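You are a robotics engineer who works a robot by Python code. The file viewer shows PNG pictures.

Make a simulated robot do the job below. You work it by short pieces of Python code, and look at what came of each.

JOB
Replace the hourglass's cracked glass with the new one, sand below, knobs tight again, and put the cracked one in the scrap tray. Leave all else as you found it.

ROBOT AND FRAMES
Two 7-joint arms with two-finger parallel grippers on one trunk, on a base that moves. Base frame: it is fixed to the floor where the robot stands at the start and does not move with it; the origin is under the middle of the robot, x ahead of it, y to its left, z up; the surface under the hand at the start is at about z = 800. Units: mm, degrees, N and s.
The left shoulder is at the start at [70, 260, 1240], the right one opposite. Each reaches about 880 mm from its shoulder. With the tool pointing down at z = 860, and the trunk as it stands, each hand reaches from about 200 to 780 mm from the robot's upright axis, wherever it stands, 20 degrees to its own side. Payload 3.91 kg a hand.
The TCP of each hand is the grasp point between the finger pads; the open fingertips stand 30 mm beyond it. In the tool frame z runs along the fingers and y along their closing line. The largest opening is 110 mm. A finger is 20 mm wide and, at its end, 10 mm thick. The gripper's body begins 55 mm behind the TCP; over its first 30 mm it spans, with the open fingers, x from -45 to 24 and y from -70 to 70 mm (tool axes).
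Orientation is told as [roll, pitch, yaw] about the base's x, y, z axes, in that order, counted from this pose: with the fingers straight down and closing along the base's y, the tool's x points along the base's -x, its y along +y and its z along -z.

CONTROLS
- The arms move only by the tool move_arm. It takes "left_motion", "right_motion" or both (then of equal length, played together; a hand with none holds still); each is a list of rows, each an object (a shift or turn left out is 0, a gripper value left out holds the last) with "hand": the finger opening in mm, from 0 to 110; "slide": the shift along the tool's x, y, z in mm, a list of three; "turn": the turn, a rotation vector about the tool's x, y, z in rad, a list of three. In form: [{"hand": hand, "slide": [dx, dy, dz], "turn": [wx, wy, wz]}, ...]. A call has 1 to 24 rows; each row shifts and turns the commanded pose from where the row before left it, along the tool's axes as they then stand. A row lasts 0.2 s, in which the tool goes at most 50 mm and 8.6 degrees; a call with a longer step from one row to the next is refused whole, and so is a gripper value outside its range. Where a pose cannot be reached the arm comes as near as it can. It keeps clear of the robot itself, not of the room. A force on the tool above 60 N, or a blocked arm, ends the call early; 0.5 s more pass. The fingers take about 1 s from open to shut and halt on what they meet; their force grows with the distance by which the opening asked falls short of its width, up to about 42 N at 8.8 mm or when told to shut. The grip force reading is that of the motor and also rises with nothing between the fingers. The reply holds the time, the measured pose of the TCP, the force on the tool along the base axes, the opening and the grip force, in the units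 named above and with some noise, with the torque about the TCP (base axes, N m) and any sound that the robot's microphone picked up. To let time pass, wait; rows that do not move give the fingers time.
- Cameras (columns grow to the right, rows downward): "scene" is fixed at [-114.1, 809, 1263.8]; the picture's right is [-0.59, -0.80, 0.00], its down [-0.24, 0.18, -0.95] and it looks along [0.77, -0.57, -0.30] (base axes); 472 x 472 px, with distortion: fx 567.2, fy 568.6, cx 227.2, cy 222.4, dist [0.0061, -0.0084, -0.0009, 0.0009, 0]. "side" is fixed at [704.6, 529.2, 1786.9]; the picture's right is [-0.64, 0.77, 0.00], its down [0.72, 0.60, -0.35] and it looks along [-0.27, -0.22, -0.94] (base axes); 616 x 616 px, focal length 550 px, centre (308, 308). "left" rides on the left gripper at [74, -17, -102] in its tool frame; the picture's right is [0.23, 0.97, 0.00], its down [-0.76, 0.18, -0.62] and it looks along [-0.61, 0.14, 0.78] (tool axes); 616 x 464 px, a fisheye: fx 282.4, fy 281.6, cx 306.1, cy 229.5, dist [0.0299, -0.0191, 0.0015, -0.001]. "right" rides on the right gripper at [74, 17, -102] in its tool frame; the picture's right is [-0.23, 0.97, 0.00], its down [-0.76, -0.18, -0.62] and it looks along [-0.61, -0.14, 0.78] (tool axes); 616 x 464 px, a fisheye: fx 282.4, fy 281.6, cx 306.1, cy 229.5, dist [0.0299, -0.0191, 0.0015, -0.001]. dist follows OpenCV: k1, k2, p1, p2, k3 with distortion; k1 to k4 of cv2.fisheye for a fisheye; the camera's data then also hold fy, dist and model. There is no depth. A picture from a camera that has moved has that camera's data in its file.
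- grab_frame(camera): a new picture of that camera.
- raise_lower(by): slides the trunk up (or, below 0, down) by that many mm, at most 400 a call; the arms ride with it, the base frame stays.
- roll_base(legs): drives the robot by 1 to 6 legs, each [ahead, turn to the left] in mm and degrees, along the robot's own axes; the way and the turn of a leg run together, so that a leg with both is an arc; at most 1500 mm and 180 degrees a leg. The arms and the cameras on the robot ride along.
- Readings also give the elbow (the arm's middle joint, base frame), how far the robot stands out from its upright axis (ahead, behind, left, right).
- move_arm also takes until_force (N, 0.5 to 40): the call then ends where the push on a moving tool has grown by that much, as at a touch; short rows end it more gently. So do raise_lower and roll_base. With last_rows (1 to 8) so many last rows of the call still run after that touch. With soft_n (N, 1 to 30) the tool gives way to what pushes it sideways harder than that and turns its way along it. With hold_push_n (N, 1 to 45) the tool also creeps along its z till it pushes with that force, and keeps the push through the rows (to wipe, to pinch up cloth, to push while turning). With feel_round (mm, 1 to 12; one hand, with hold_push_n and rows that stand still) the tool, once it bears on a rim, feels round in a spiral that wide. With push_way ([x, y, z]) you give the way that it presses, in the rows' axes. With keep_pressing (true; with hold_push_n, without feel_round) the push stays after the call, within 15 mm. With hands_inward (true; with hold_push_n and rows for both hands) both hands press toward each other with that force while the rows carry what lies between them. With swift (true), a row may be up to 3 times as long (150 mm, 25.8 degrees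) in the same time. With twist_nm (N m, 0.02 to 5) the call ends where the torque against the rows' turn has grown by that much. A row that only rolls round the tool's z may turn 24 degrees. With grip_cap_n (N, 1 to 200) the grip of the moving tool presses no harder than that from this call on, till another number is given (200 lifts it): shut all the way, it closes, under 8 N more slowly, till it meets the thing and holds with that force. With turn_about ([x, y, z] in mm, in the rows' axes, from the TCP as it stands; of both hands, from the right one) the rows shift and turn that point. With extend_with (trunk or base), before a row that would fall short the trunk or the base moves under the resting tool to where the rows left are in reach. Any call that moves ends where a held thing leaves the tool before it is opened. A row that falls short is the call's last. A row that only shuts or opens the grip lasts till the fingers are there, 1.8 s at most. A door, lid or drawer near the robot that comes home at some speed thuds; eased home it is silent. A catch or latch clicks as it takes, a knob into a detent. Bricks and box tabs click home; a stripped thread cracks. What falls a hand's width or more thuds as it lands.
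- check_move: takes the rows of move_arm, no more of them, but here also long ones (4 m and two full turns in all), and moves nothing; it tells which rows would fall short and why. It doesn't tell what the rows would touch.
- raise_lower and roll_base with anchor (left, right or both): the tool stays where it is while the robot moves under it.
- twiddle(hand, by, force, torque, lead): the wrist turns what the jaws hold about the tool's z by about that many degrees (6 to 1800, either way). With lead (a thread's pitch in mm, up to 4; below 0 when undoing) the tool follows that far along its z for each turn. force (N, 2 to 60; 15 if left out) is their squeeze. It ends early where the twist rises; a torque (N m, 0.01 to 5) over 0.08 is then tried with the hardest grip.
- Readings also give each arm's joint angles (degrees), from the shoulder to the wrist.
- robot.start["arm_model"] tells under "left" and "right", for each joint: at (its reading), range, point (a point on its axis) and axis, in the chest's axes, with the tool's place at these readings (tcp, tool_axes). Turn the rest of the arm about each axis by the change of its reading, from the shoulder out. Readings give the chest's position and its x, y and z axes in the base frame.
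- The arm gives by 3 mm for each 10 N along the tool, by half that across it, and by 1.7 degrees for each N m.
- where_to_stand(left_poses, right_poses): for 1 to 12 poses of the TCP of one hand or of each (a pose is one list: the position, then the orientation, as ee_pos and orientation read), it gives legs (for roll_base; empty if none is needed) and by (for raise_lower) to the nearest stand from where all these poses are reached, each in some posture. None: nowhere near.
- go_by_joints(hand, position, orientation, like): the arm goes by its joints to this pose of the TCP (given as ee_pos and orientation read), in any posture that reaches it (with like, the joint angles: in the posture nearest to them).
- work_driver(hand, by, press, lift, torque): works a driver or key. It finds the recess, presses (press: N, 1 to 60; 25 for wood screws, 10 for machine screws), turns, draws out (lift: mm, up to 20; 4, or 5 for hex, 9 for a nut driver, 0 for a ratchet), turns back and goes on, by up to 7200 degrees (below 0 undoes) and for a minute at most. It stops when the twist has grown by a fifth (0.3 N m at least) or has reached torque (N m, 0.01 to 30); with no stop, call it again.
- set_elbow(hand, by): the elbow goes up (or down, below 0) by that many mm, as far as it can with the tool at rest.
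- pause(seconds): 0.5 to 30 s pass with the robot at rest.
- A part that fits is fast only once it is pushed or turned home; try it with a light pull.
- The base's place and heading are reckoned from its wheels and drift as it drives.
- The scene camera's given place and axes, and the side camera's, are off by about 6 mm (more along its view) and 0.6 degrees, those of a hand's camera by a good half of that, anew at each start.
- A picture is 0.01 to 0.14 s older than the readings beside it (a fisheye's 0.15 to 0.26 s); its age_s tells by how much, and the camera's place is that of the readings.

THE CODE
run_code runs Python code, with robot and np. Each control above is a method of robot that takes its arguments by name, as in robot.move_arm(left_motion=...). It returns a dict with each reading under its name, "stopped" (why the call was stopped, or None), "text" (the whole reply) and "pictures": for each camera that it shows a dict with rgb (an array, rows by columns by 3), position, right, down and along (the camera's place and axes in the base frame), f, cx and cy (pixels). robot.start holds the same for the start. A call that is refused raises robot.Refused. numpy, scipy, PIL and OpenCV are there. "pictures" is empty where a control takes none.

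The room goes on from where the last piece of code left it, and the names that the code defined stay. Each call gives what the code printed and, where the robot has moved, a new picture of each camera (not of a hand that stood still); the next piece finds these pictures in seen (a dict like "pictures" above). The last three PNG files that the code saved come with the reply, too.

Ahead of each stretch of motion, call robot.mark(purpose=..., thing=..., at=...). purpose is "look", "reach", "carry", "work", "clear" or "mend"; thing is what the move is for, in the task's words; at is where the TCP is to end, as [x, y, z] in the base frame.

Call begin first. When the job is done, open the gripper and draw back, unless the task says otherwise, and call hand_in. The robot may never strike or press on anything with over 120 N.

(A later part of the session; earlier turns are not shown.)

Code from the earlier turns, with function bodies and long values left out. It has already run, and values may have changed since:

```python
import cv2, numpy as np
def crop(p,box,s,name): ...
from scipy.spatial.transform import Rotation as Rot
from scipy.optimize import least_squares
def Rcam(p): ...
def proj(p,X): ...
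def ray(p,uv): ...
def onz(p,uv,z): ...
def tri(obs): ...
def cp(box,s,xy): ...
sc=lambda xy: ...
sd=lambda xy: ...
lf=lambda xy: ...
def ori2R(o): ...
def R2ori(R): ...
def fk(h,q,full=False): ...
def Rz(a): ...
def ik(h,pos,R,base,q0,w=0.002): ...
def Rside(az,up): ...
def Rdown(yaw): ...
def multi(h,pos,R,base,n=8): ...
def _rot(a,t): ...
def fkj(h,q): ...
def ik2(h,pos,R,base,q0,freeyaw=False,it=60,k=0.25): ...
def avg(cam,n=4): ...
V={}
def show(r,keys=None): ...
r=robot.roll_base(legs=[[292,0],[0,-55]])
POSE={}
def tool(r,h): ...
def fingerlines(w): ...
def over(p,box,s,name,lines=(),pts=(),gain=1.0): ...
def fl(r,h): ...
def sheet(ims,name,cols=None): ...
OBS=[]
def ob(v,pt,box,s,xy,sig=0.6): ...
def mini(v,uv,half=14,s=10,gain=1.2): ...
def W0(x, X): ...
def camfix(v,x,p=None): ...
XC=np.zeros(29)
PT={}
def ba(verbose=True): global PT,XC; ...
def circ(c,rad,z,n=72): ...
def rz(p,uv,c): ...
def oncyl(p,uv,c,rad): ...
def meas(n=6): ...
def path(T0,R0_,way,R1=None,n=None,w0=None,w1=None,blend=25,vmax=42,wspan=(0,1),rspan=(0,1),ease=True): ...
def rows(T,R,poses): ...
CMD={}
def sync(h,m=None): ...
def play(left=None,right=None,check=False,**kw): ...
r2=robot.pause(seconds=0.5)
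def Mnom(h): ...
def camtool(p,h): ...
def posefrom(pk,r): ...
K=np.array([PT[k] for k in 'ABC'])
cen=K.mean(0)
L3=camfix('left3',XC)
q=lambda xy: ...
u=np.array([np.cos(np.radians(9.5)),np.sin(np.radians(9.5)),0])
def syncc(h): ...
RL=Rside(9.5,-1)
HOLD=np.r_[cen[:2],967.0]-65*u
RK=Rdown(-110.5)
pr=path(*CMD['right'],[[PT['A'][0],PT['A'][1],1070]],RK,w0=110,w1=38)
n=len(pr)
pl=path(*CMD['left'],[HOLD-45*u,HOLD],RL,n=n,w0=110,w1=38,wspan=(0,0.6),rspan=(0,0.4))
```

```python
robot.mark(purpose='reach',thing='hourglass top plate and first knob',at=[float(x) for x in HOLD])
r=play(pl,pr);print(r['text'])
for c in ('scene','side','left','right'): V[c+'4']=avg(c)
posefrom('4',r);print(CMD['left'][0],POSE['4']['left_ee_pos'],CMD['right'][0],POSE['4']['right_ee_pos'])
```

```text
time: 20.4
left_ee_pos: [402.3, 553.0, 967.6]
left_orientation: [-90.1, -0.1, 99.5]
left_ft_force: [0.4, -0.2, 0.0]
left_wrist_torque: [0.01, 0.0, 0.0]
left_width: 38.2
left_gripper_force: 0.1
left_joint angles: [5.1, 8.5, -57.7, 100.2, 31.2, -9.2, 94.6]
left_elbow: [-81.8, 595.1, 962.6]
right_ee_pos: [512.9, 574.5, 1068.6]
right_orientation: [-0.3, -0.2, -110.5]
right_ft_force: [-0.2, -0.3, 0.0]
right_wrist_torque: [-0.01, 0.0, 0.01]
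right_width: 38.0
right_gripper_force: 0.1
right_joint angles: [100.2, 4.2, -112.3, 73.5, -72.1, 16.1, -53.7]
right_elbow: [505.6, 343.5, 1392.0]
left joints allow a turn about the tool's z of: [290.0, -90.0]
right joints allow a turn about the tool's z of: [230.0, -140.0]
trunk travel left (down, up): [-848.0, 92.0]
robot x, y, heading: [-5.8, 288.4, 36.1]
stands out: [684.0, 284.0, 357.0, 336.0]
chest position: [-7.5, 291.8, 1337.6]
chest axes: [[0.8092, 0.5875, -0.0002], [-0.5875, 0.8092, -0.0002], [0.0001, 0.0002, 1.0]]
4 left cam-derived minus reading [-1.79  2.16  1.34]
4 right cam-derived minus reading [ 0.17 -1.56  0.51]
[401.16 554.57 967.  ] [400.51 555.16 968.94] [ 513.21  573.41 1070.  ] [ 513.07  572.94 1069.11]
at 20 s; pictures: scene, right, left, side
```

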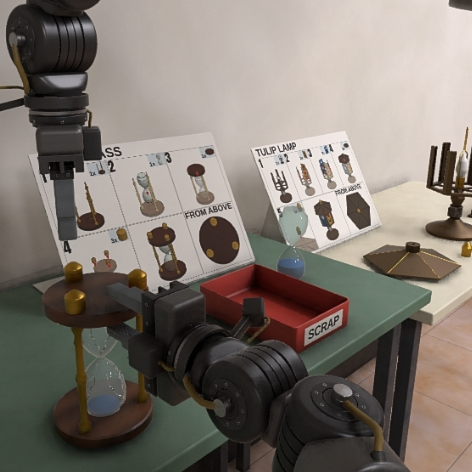

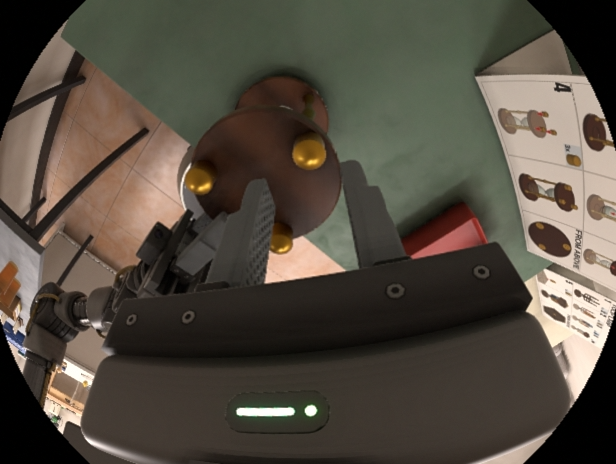

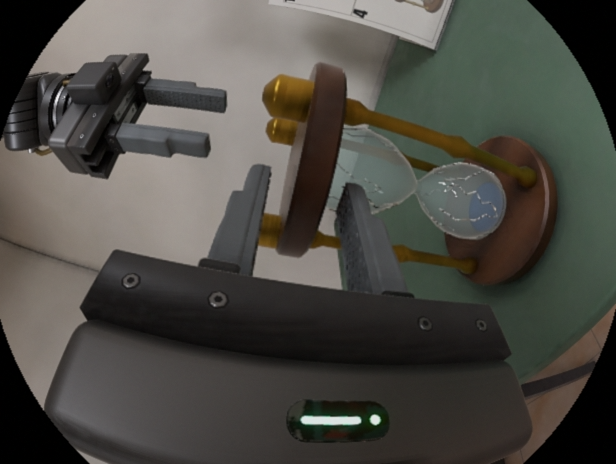

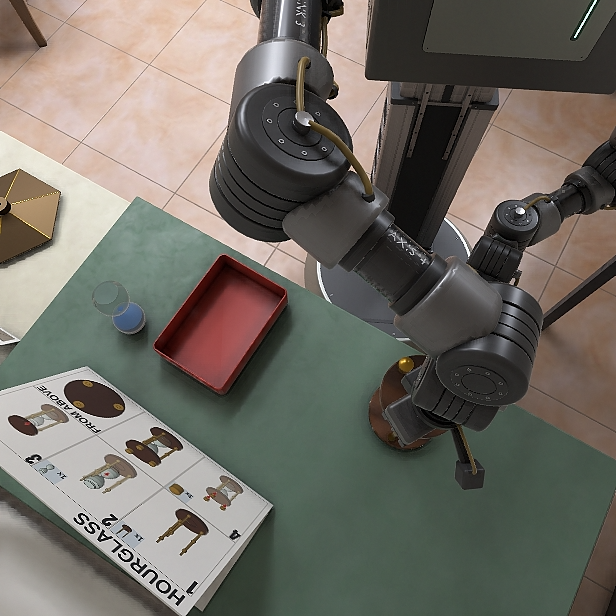

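```python
R4=camfix('right4',XC);L4=camfix('left4',XC)
ls=[circ(cen,61,975.2),circ(cen,61,959.2)]+[circ(PT[k],10.8,z) for k in 'ABC' for z in (975.2,991.3)]
over(R4,(170,110,380,270),6,'a.png',ls+fl(POSE['4'],'right'),gain=1.3)
over(L4,(180,55,380,270),5,'b.png',ls+fl(POSE['4'],'left')+fl(POSE['4'],'right'),gain=1.3)
over(camfix('scene4',XC),(35,200,165,350),7,'c.png',ls+fl(POSE['4'],'left')+fl(POSE['4'],'right'),gain=1.3);
```

```text
at 20 s; pictures: a.png, b.png, c.png
```

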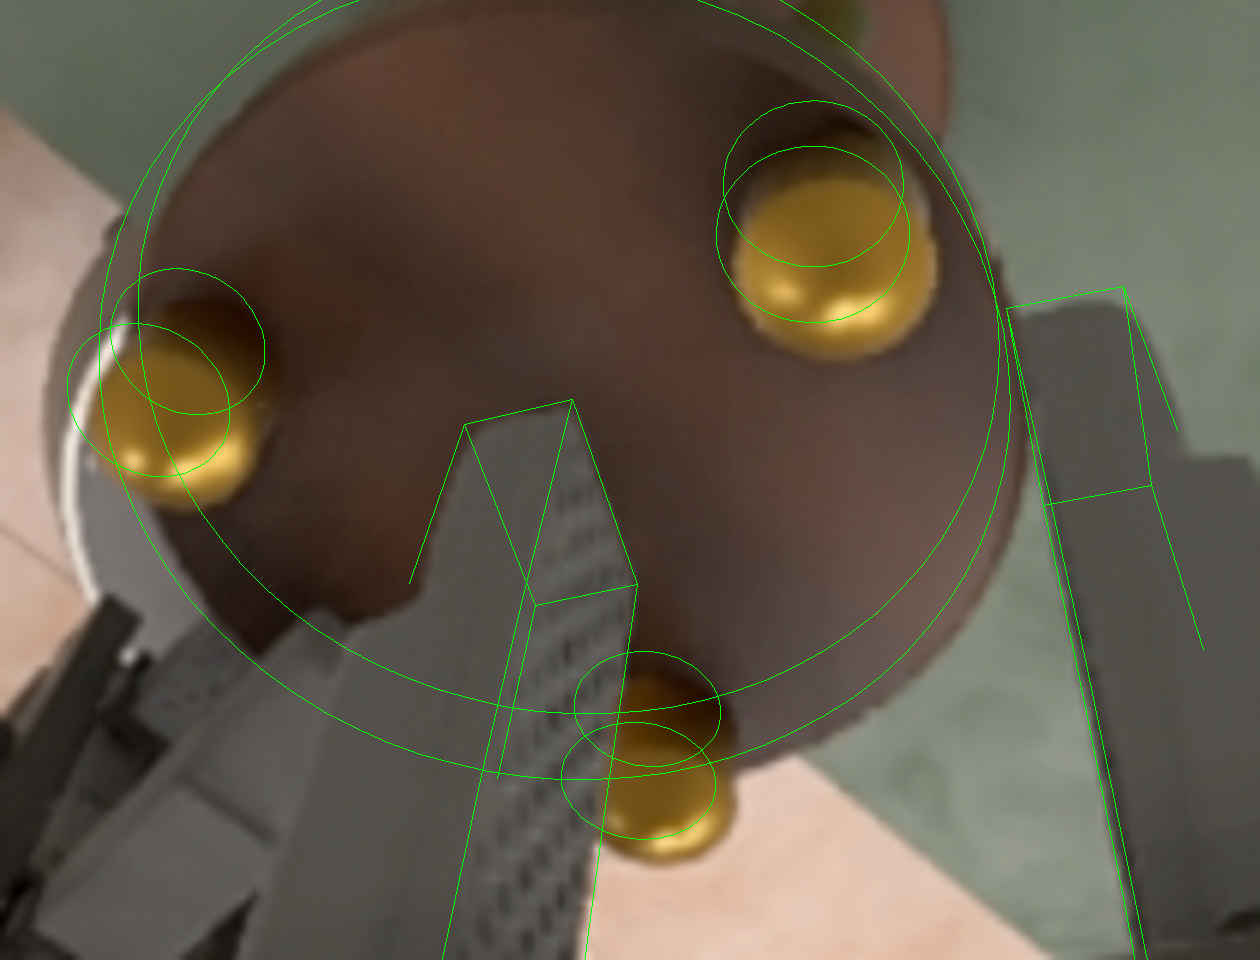

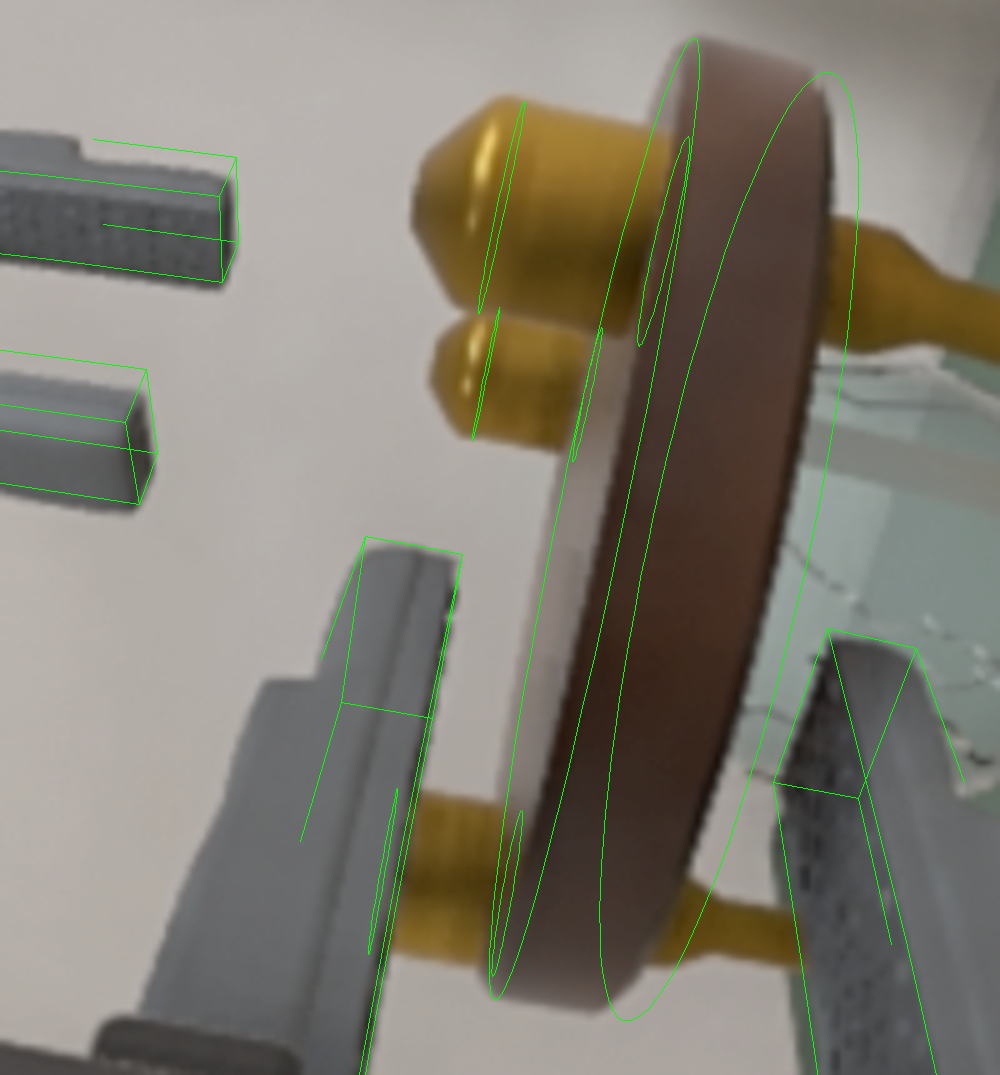

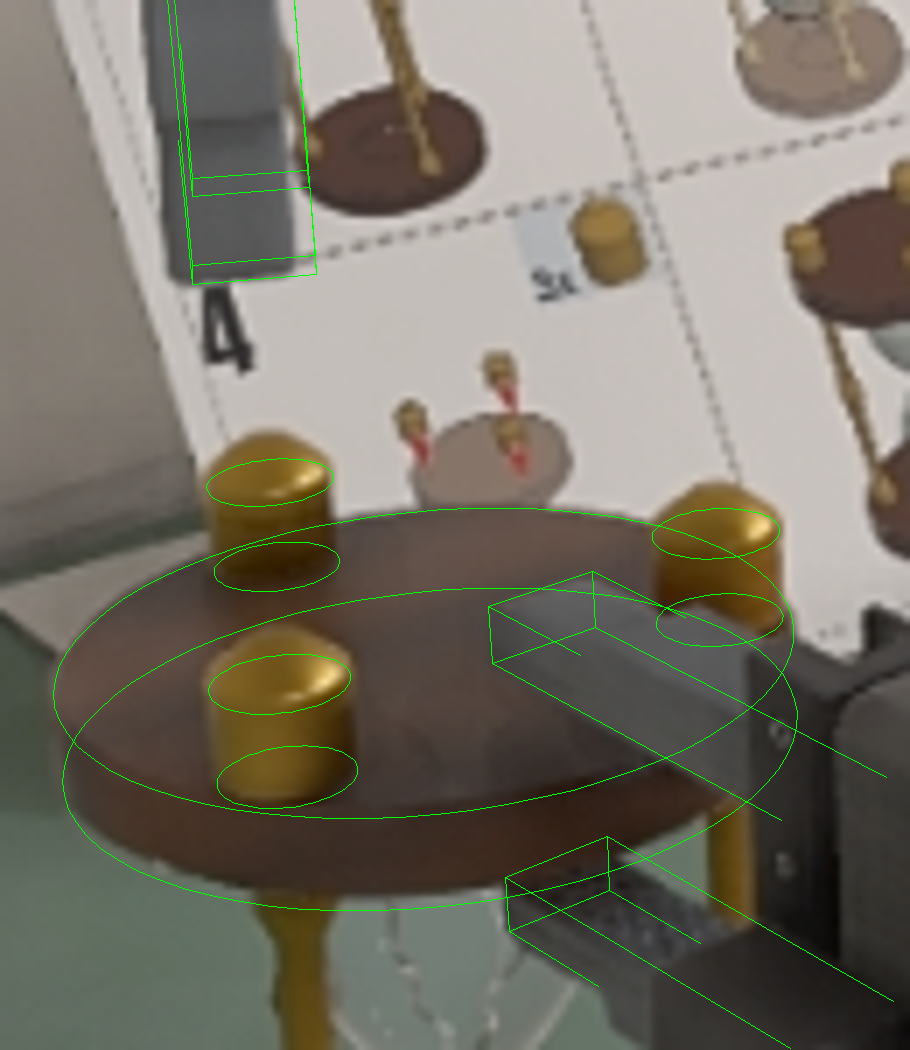

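```python
RD={'0':robot.start,'3':r2,'4':r}
for k,xy,sg in [('A',(835,269),.5),('C',(177,428),.7),('B',(656,805),.8)]: ob('right4',k,(170,110),6,xy,sg)
ob('left4','B',(180,55),5,(489,202));ob('left4','A',(180,55),5,(479,374),.8);ob('left4','waist',(0,0),1,(417,187),1)
ob('left4',('tp','4','right',(0,23.8,30)),(180,55),5,(228,232),.8);ob('left4',('tp','4','right',(0,-23.8,30)),(180,55),5,(141,451),.8)
ob('scene4',('tp','4','right',(0,-23.8,30)),(35,200),7,(233,276),.8);ob('scene4',('tool','4','left',-1,1),(35,200),7,(503,887),.8)
ob('right4',('tool','4','right',1,-1),(170,110),6,(572,408),.6);ob('right4',('tool','4','right',1,1),(170,110),6,(1008,318),.8)
ob('left4',('tool','4','left',1,-1),(180,55),5,(459,560),.6);ob('left4',('tool','4','left',1,1),(180,55),5,(832,640),.6)
DP={}
def vkey(v):
    for h in('left','right'):
        if v.startswith(h):return (v[len(h):],h)
def cam(v,x=None,dp=None):
    x=XC if x is None else x;dp=DP if dp is None else dp;p=dict(V[v]);k=vkey(v)
    if k in dp:
        T,R=tool(POSE[k[0]],k[1]);dR=Rot.from_rotvec(np.radians(dp[k][3:])).as_matrix()
        p['position']=T+dp[k][:3]+dR@(p['position']-T);p['right'],p['down'],p['along']=Rcam(p)@dR.T
    return camfix(v,x,p)
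def true_tool(pk,h,dp=None):
    dp=DP if dp is None else dp;T,R=tool(POSE[pk],h);d=dp.get((pk,h),np.zeros(6))
    return T+d[:3],Rot.from_rotvec(np.radians(d[3:])).as_matrix()@R
EXTRA=[]
def ba(verbose=True):
    global XC
    names=sorted({o[1] for o in OBS if isinstance(o[1],str)})
    for n in names:
        if n not in PT: PT[n]=tri([(cam(o[0]),o[2]) for o in OBS if o[1]==n])[0]
    keys=sorted({vkey(o[0]) for o in OBS if vkey(o[0])}|{(o[1][1],o[1][2]) for o in OBS if not isinstance(o[1],str)})
    sig=np.r_[[4,4,7,.4,.4,.4]*2,[2.2,2.2,3.5,.25,.25,.25]*2,15,15,2,0.7,0.5];nk=6*len(keys)
    views={o[0] for o in OBS}
    def res(z):
        x=z[:29];dp=dict(zip(keys,z[29:29+nk].reshape(-1,6)));pts=dict(zip(names,z[29+nk:].reshape(-1,3)))
        cams={v:cam(v,x,dp) for v in views};tt={k:true_tool(k[0],k[1],dp) for k in keys};Xs=[]
        for v,pt,uv,s in OBS:
            if isinstance(pt,str):X=pts[pt]
            else:
                pk,h=pt[1:3];T,R=tt[(pk,h)]
                X=T+R@(np.array([pt[3]*(9.5+x[27]),pt[4]*POSE[pk][h+'_width']/2,30+x[28]]) if pt[0]=='tool' else np.array(pt[3],float))
                if pk=='0':X=W0(x,X)
            Xs.append(X)
        Xs=np.array(Xs);out=np.zeros((len(OBS),2));vv=np.array([o[0] for o in OBS])
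        for v in views: out[vv==v]=proj(cams[v],Xs[vv==v])
        out=(out-np.array([o[2] for o in OBS]))/np.array([o[3] for o in OBS])[:,None]
        K=np.array([pts[k] for k in 'ABC']);dd=np.linalg.norm(K-np.roll(K,1,0),axis=1)
        ex=[(K[0,2]-K[1,2])/0.2,(K[0,2]-K[2,2])/0.2,(pts['tc_r'][2]-pts['tc_l'][2])/1,(dd[0]-dd[1])/.2,(dd[0]-dd[2])/.2,*((pts['waist']-K.mean(0))[:2]/0.7)]
        for k in keys:
            rd=np.array(RD[k[0]][k[1]+'_ee_pos'])-POSE[k[0]][k[1]+'_ee_pos']
            ex+=list((dp[k][:3]-rd/2)/0.9)+list(dp[k][3:]/0.12)
        for f in EXTRA: ex+=list(f(pts,tt))
        return np.r_[out.ravel(),x/sig,ex]
    s=least_squares(res,np.r_[XC,np.concatenate([DP.get(k,np.zeros(6)) for k in keys]),np.concatenate([PT[n] for n in names])],loss='soft_l1',f_scale=2,max_nfev=12)
    XC=s.x[:29];DP.update(zip(keys,s.x[29:29+nk].reshape(-1,6)));PT.update(zip(names,s.x[29+nk:].reshape(-1,3)));cov=np.sqrt(np.diag(np.linalg.inv(s.jac.T@s.jac)))
    if verbose:
        print(XC[:24].reshape(4,6),XC[24:]);print('rms',np.sqrt(np.mean(s.fun**2)))
        for k in keys:print(k,DP[k],'true-reading',true_tool(*k)[0]-RD[k[0]][k[1]+'_ee_pos'])
        for i,n in enumerate(names):print(n,PT[n],cov[29+nk+3*i:32+nk+3*i])
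        for o,e in zip(OBS,s.fun[:2*len(OBS)].reshape(-1,2)):
            if np.abs(e).max()>1.8:print('  big',o[0],o[1],e*o[3])
ba()
K=np.array([PT[k] for k in 'ABC']);cen=K.mean(0);print(cen,np.linalg.norm(K-cen,axis=1),np.degrees(np.arctan2(*(K-cen).T[[1,0]])))
print('right true',true_tool('4','right')[0],'left true',true_tool('4','left')[0])
L4=cam('left4');q=lambda xy:cp((180,55),5,xy)
for xy in [(640,400),(808,440),(575,650),(750,680)]: print('plate front',oncyl(L4,q(xy),cen,61))
def flt(pk,h):
    T,R=true_tool(pk,h);return [l@R.T+T for l in fingerlines(POSE[pk][h+'_width'])]
z0=cen[2]
ls=[circ(cen,61,z0-16),circ(cen,61,z0-30)]+[circ(PT[k],11,z) for k in 'ABC' for z in (z0-16,z0)]
over(cam('right4'),(170,110,380,270),6,'a.png',ls+flt('4','right')+flt('4','left'),gain=1.3)
over(L4,(180,55,380,270),5,'b.png',ls+flt('4','left')+flt('4','right'),gain=1.3);
```

```text
[[ 3.68 -2.76 12.94  0.26 -0.52  0.46]
 [ 1.37 -0.56  6.72  0.22  0.23  0.04]
 [-0.5  -1.42  3.18 -0.04 -0.33 -0.2 ]
 [ 0.69  0.29  2.74  0.2  -0.07  0.05]] [-3.26  3.58  0.69 -0.2  -0.18]
rms 0.5302491021877075
('0', 'left') [-0.54 -0.38 -0.29  0.02 -0.03 -0.02] true-reading [0.44 0.32 0.57]
('0', 'right') [ 0.85  0.44  0.61  0.05 -0.07 -0.02] true-reading [-0.69  0.12  0.49]
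('3', 'left') [ 0.22 -1.74  0.68  0.02  0.1  -0.09] true-reading [ 0.98  0.2  -0.54]
('3', 'right') [-0.63 -0.41 -0.88 -0.02 -0.02  0.04] true-reading [0.84 0.2  0.16]
('4', 'left') [ 0.4  -1.13 -0.85 -0.04 -0.02  0.01] true-reading [-1.38  1.03  0.49]
('4', 'right') [-0.27  1.75 -0.46  0.06  0.03 -0.02] true-reading [-0.11  0.18  0.06]
A [512.79 571.29 991.91] [0.68 0.64 0.56]
B [447.93 517.89 991.88] [0.7  0.6  0.55]
C [434.15 600.73 991.94] [0.68 0.62 0.57]
card_l [727.17 489.94 805.44] [1.73 1.31 1.76]
card_r [768.84  72.54 806.59] [2.39 2.09 2.17]
nsand [656.86  72.45 835.64] [2.12 1.78 1.89]
ntop [656.5   72.17 948.84] [2.14 1.94 2.01]
tc_l [286.41 907.33 797.91] [1.69 2.76 2.46]
tc_r [ 463.11 -122.72  797.94] [2.45 2.35 2.27]
waist [465.18 563.43 888.47] [0.85 0.71 0.85]
  big left4 ('tool', '4', 'left', 1, 1) [-1.16 -0.92]
[464.96 563.3  991.91] [48.49 48.5  48.48] [   9.48 -110.55  129.46]
right true [ 512.79  574.68 1068.66] left true [400.92 554.03 968.09]
plate front [420.4  521.64 975.2 ]
plate front [420.32 521.73 960.67]
plate front [408.64 539.86 976.17]
plate front [408.82 539.43 961.01]
at 20 s; pictures: a.png, b.png
```

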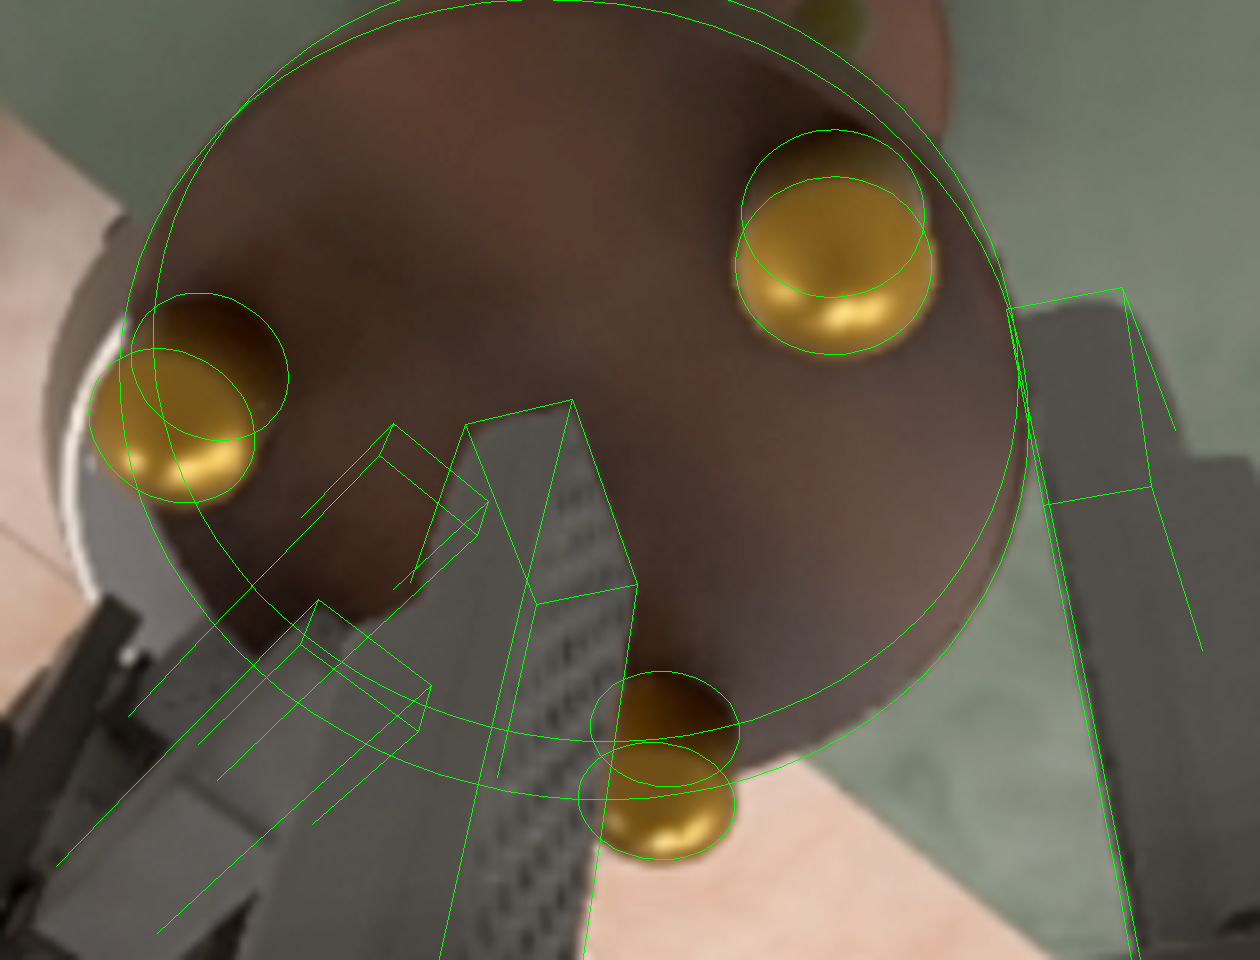

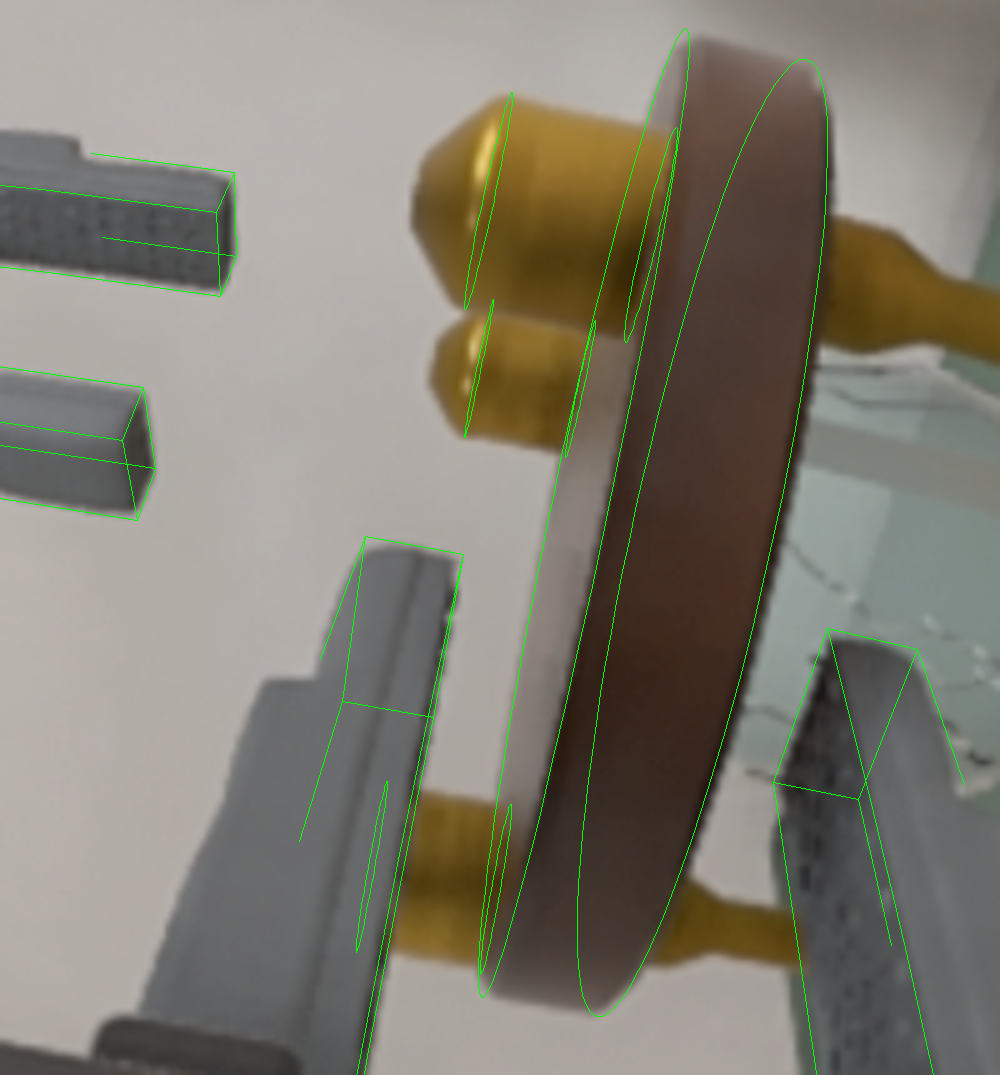

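```python
CMD['left']=true_tool('4','left');CMD['right']=true_tool('4','right')
ZK=cen[2]-16+3+30
tgt=np.r_[PT['A'][:2],ZK]
pr=path(*CMD['right'],[tgt+[0,0,30],tgt],RK,n=8,w1=36,rspan=(0,.5))
pl=[(CMD['left'][0],CMD['left'][1],w) for w in (30,24,19,16,13,10,5,0)]
robot.mark(purpose='reach',thing='first knob, with the top plate held',at=[float(x) for x in tgt])
r=play(pl,pr);print(r['text'])
def snap(pk,r,cams=('scene','left','right')):
    for c in cams: V[c+pk]=avg(c,3)
    RD[pk]=r;posefrom(pk,r)
snap('5',r)
```

```text
time: 22.2
left_ee_pos: [402.4, 553.0, 967.8]
left_orientation: [-90.1, -0.1, 99.4]
left_ft_force: [-0.3, 0.3, 1.8]
left_wrist_torque: [-0.03, -0.02, 0.02]
left_width: 15.5
left_gripper_force: 41.5
left_joint angles: [5.1, 8.6, -57.6, 100.3, 31.2, -9.3, 94.6]
left_elbow: [-80.4, 596.8, 963.5]
right_ee_pos: [512.1, 568.9, 1008.4]
right_orientation: [0.5, 0.2, -110.5]
right_ft_force: [-0.2, 0.5, 0.3]
right_wrist_torque: [-0.03, 0.01, 0.01]
right_width: 36.2
right_gripper_force: 0.0
right_joint angles: [94.4, 4.1, -114.4, 72.5, -68.2, 10.9, -53.8]
right_elbow: [509.4, 346.7, 1355.3]
left joints allow a turn about the tool's z of: [290.0, -90.0]
right joints allow a turn about the tool's z of: [230.0, -130.0]
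trunk travel left (down, up): [-848.0, 92.0]
robot x, y, heading: [-5.8, 288.4, 36.1]
stands out: [679.0, 284.0, 357.0, 337.0]
chest position: [-6.4, 289.7, 1337.4]
chest axes: [[0.8092, 0.5875, -0.0001], [-0.5875, 0.8092, 0.0], [0.0001, 0.0, 1.0]]
5 left cam-derived minus reading [-1.86  2.12  1.39]
5 right cam-derived minus reading [-1.29 -0.85  0.55]
at 22 s; pictures: scene, right, left, side
```

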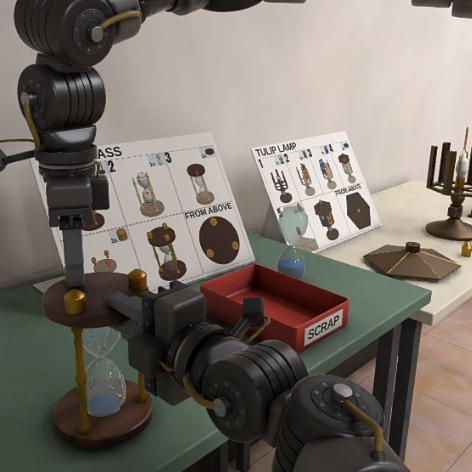

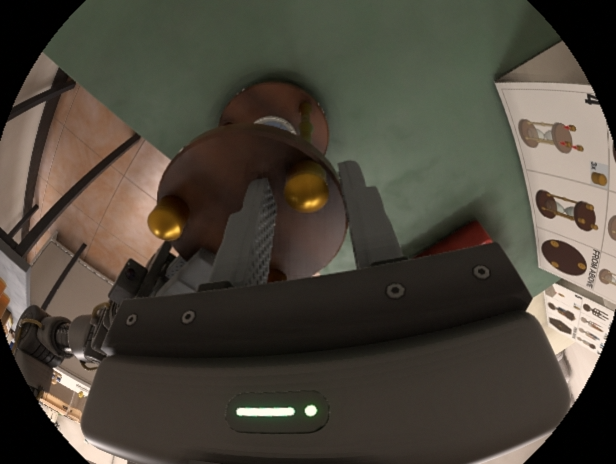

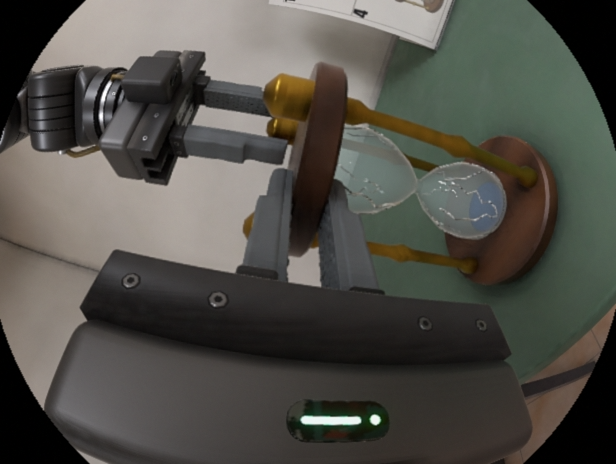

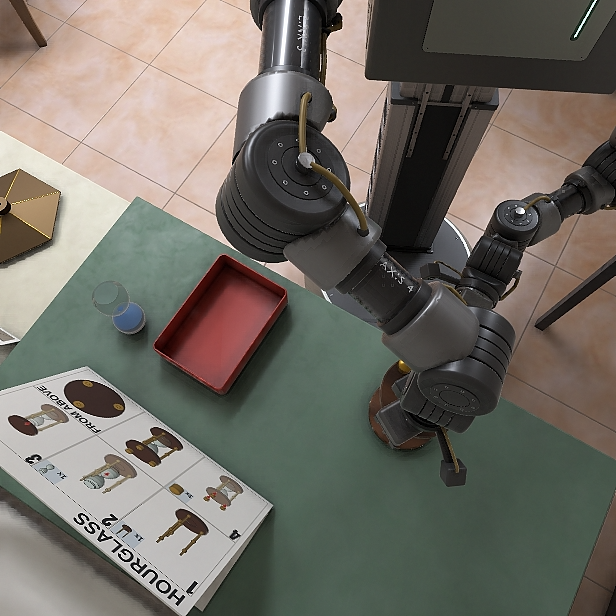

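```python
def toolcam(v):
    "camera of view v expressed in its own tool frame"
    h=vkey(v)[1];M,o=Mnom(h);p=dict(V[v]);p['position']=o;p['right'],p['down'],p['along']=M
    return camfix(h+'_t',XC,p)
def tcirc(x,y,z,rad,n=60):
    t=np.linspace(0,2*np.pi,n);return np.c_[x+rad*np.cos(t),y+rad*np.sin(t),np.full(n,z)]
def knobview(v,name,x=0,y=0,zs=17,w=36,box=(250,135,380,245),s=9):
    return over(toolcam(v),box,s,name,fingerlines(w)+[tcirc(x,y,zs,11),tcirc(x,y,zs+16,11)],pts=[[x,y,zs]],gain=1.4)
knobview('right5','a.png',zs=16.5)
DP[('5','left')]=DP[('4','left')]
over(cam('left5'),(200,55,330,200),7,'b.png',[circ(PT[k],11,z) for k in 'ABC' for z in (z0-16,z0)]+fl(r,'right'),gain=1.3)
over(cam('scene5'),(45,225,115,320),10,'c.png',[circ(PT[k],11,z) for k in 'ABC' for z in (z0-16,z0)]+fl(r,'right'),gain=1.3);
```

```text
at 22 s; pictures: a.png, b.png, c.png
```

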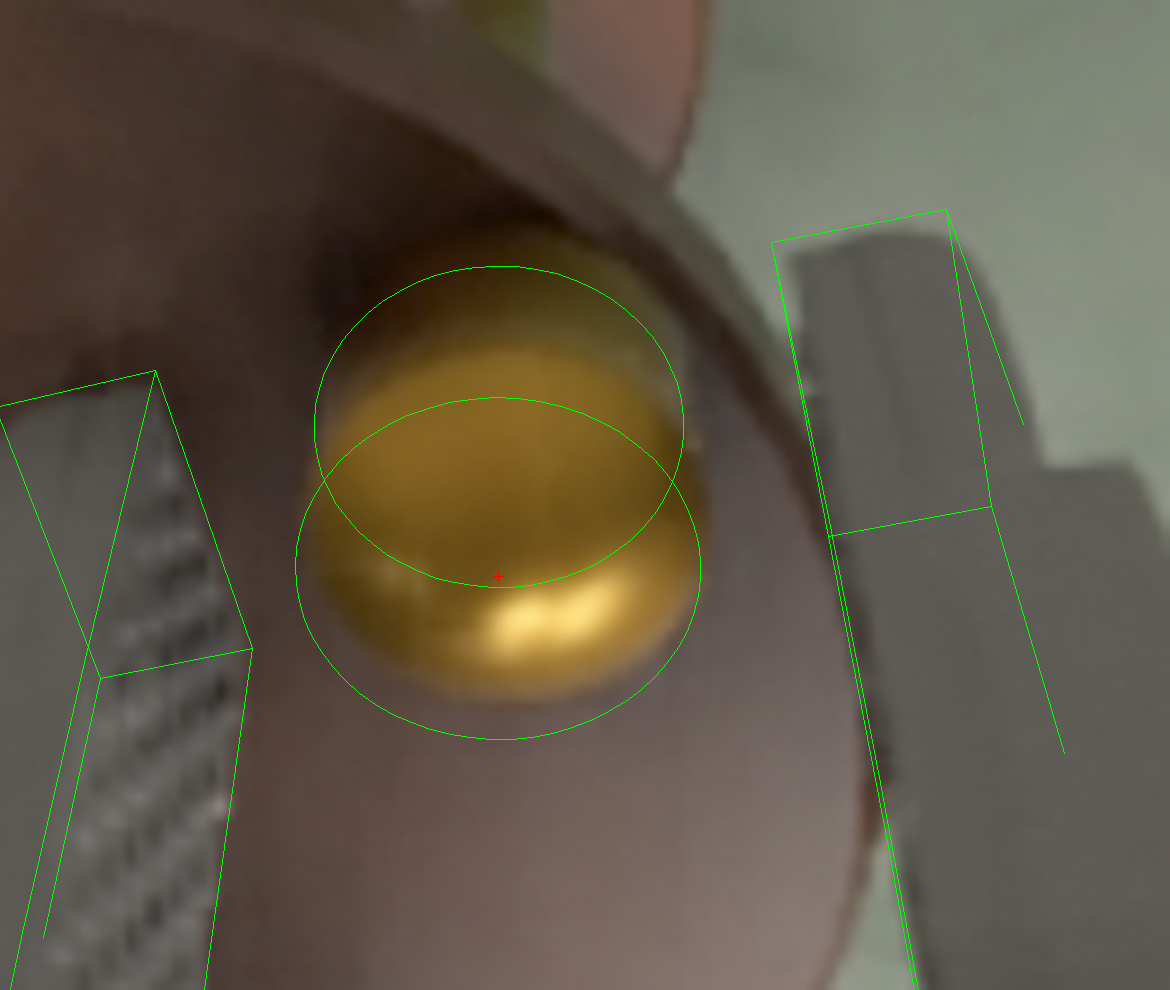

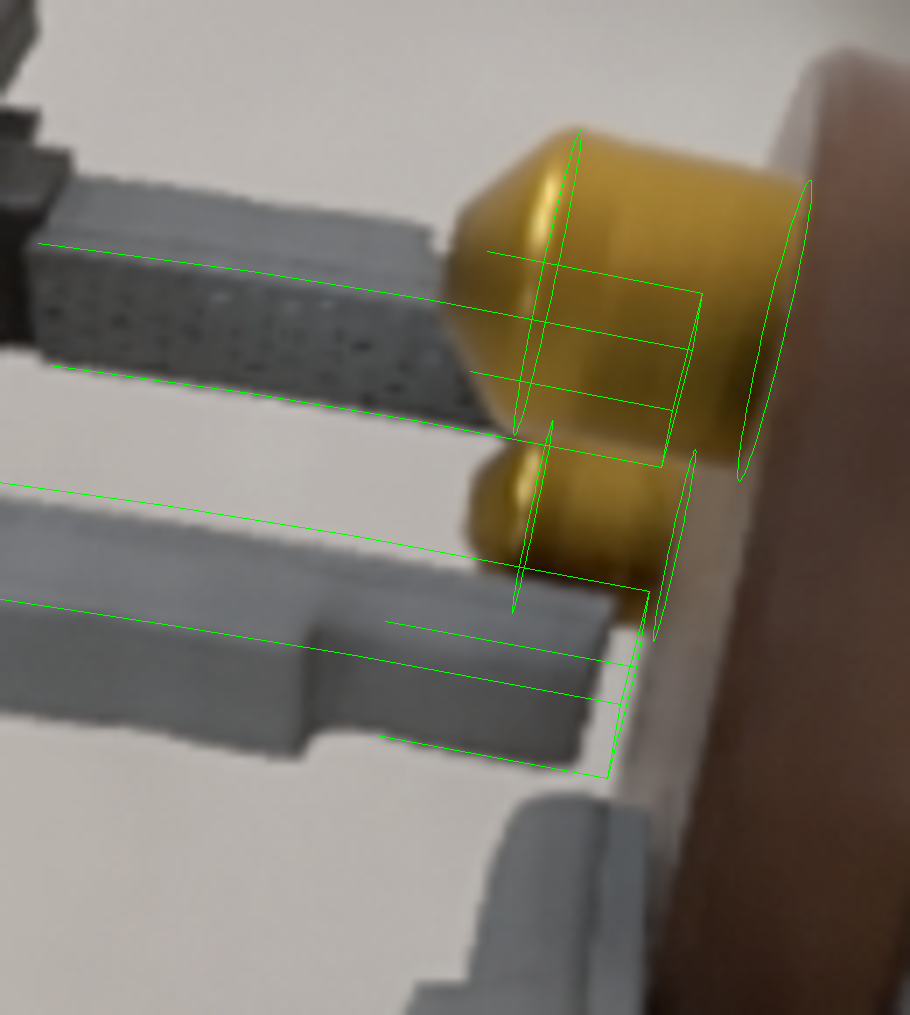

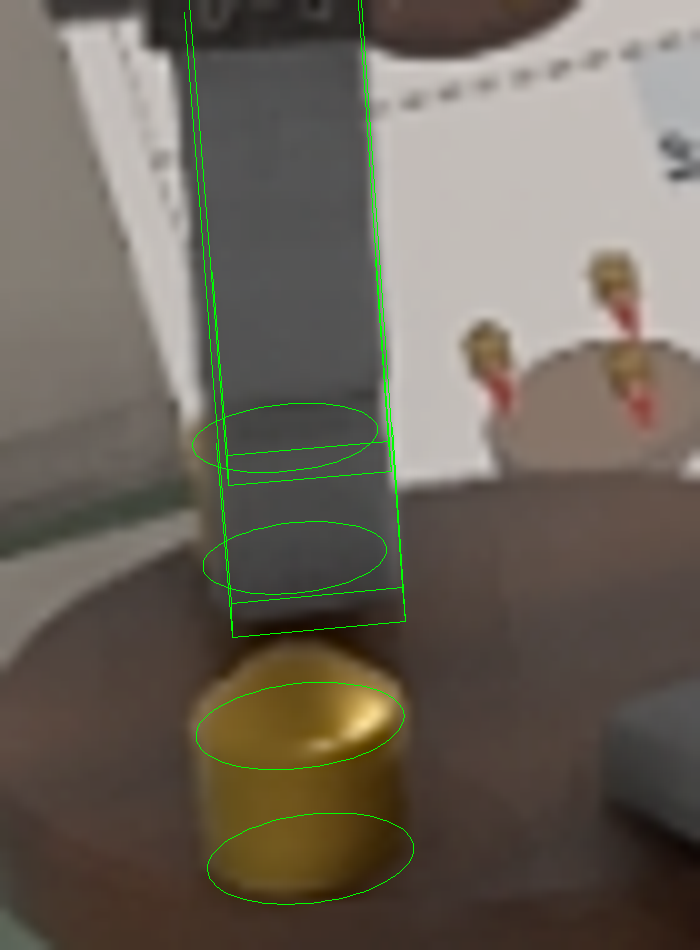

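```python
Tt=np.r_[PT['A'][:2],ZK+1.2]-RK@np.array([1.7,0.7,0])
CMD['right']=(Tt,ori2R([0.35,0.2,-110.5]))
tgt=np.r_[PT['A'][:2],ZK+0.4]
robot.mark(purpose='reach',thing='first knob',at=[float(x) for x in tgt])
r=play(right=[((Tt+tgt)/2,RK,32),(tgt,RK,28),(tgt,RK,25),(tgt,RK,0)],grip_cap_n=15);show(r)
snap('6',r);knobview('right6','a.png',zs=17.3,w=r['right_width']);
```

```text
stopped None
time 24.4
left_ee_pos [402.4, 553.0, 967.9]
left_orientation [-90.1, 0.0, 99.5]
left_ft_force [1.1, -1.0, 0.2]
left_wrist_torque [-0.15, 0.07, -0.31]
left_width 15.5
left_gripper_force 41.8
left_joint angles [5.1, 8.6, -57.6, 100.3, 31.2, -9.4, 94.6]
right_ee_pos [513.9, 571.1, 1009.2]
right_orientation [0.0, 0.0, -110.4]
right_ft_force [-0.1, 0.1, 1.0]
right_wrist_torque [-0.01, -0.01, 0.04]
right_width 21.4
right_gripper_force 12.4
right_joint angles [94.3, 3.6, -114.6, 71.1, -68.2, 11.8, -54.8]
robot x, y, heading [-5.9, 288.4, 36.1]
chest position [-6.5, 289.7, 1337.4]
6 left cam-derived minus reading [-1.79  2.12  1.34]
6 right cam-derived minus reading [ 0.74 -0.92 -0.11]
at 24 s; pictures: scene, right, side, a.png
```

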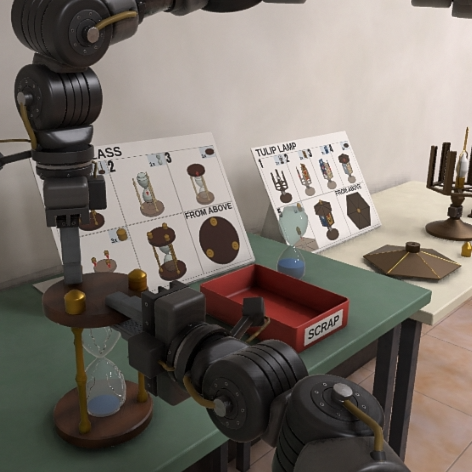

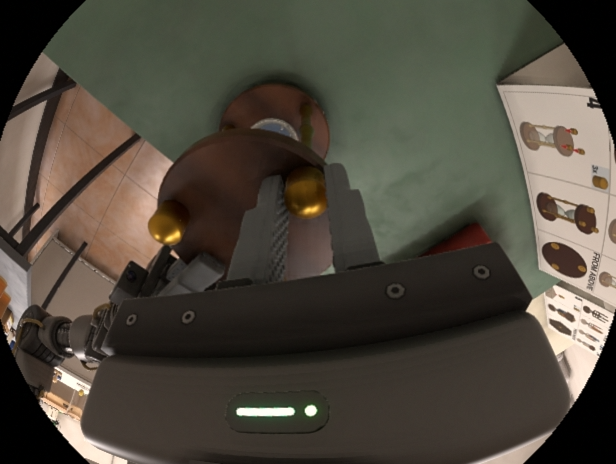

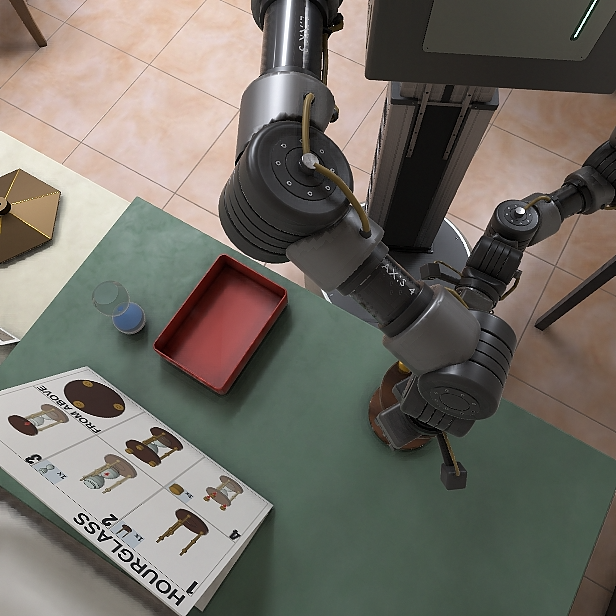

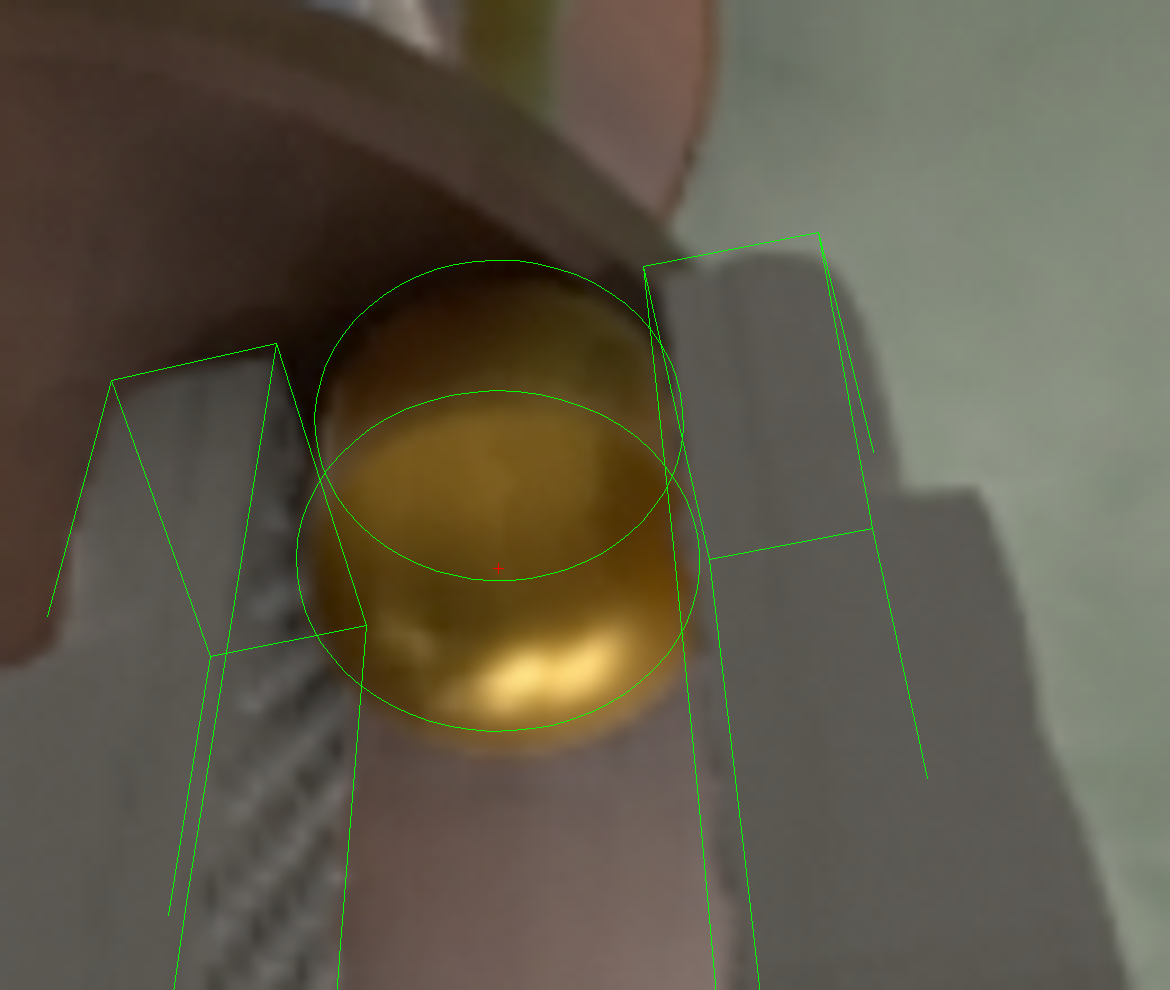

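```python
robot.mark(purpose='work',thing='first knob: unscrew',at=[float(x) for x in tgt])
T,R=CMD['right']
def rollz(R,d): return R@Rot.from_rotvec([0,0,np.radians(d)]).as_matrix()
r=play(right=[(T,R,0),(T,rollz(R,-2),0),(T,rollz(R,-4),0),(T,rollz(R,-6),0)],grip_cap_n=200);print(r['text'])
```

```text
time: 25.5
left_ee_pos: [402.4, 553.1, 967.9]
left_orientation: [-90.1, 0.0, 99.4]
left_ft_force: [-0.8, -0.5, 1.5]
left_wrist_torque: [0.02, 0.06, 0.12]
left_width: 15.5
left_gripper_force: 41.9
left_joint angles: [5.1, 8.6, -57.6, 100.3, 31.1, -9.4, 94.6]
left_elbow: [-82.6, 594.4, 965.4]
right_ee_pos: [513.8, 571.0, 1009.2]
right_orientation: [0.0, 0.0, -104.5]
right_ft_force: [0.8, 1.0, 0.4]
right_wrist_torque: [-0.08, 0.0, -0.05]
right_width: 21.0
right_gripper_force: 41.2
right_joint angles: [94.8, 3.5, -115.6, 71.5, -67.3, 12.3, -60.1]
right_elbow: [507.9, 346.2, 1356.2]
right joints allow a turn about the tool's z of: [240.0, -130.0]
trunk travel left (down, up): [-848.0, 92.0]
robot x, y, heading: [-5.8, 288.4, 36.1]
stands out: [680.0, 284.0, 358.0, 334.0]
chest position: [-6.3, 289.7, 1337.4]
chest axes: [[0.8092, 0.5875, -0.0001], [-0.5875, 0.8092, 0.0], [0.0001, 0.0, 1.0]]
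at 25 s; pictures: scene, right, side
```

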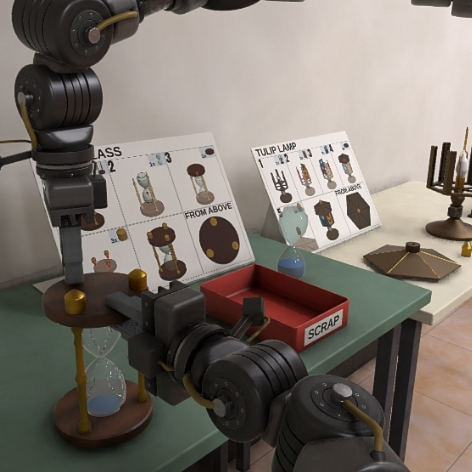

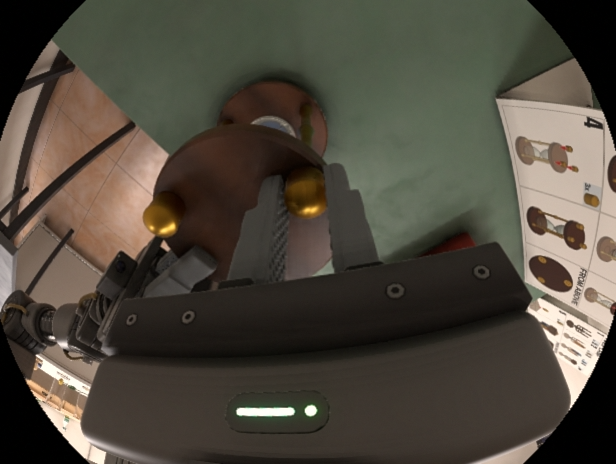

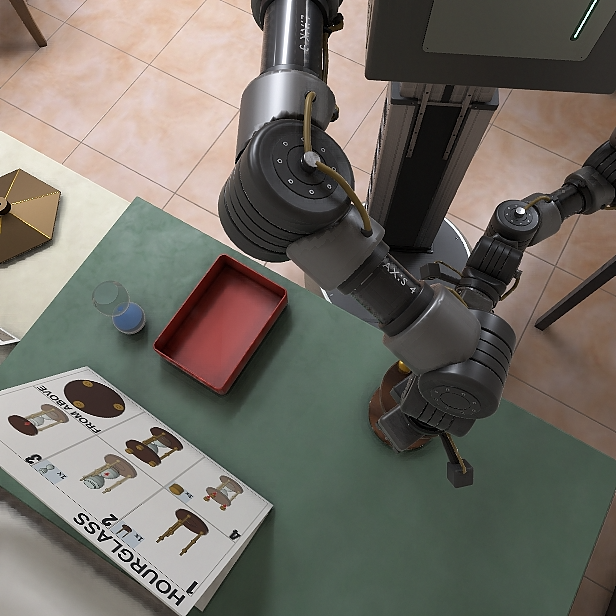

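```python
robot.mark(purpose='work',thing='first knob: unscrew',at=[float(x) for x in tgt+[0,0,8]])
r=robot.twiddle(hand='right',by=-1800,force=20,torque=0.4,lead=-1.5);print(r['text'])
snap('7',r)
```

```text
time: 96.5
left_ee_pos: [402.6, 553.1, 967.9]
left_orientation: [-90.1, 0.0, 99.5]
left_ft_force: [0.6, -0.6, 1.3]
left_mean force: [0.54, -0.3, 0.93]
left_wrist_torque: [-0.01, 0.07, 0.07]
left_width: 15.5
left_gripper_force: 41.7
left_joint angles: [5.1, 8.5, -57.6, 100.3, 31.2, -9.4, 94.5]
left_elbow: [-79.2, 594.0, 959.8]
right_ee_pos: [513.5, 571.4, 1012.6]
right_orientation: [-0.1, 0.1, 6.4]
right_ft_force: [-0.2, -0.5, -0.2]
right_mean force: [-0.22, -0.13, -0.09]
right_wrist_torque: [0.02, -0.01, 0.0]
right_width: 33.3
right_gripper_force: 0.0
right_joint angles: [98.6, 2.2, -123.0, 73.8, -60.5, 17.1, -166.8]
right_elbow: [501.4, 353.1, 1377.7]
trunk travel left (down, up): [-847.0, 93.0]
robot x, y, heading: [-5.8, 288.4, 36.1]
stands out: [635.0, 284.0, 357.0, 332.0]
chest position: [-6.3, 289.7, 1337.4]
chest axes: [[0.8092, 0.5875, -0.0001], [-0.5875, 0.8092, 0.0001], [0.0001, 0.0, 1.0]]
fingers rolled: -1010.0
strokes: 7
7 left cam-derived minus reading [-0.96  1.33 -0.07]
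7 right cam-derived minus reading [0.98 0.08 1.17]
at 97 s; pictures: scene, right, side
```

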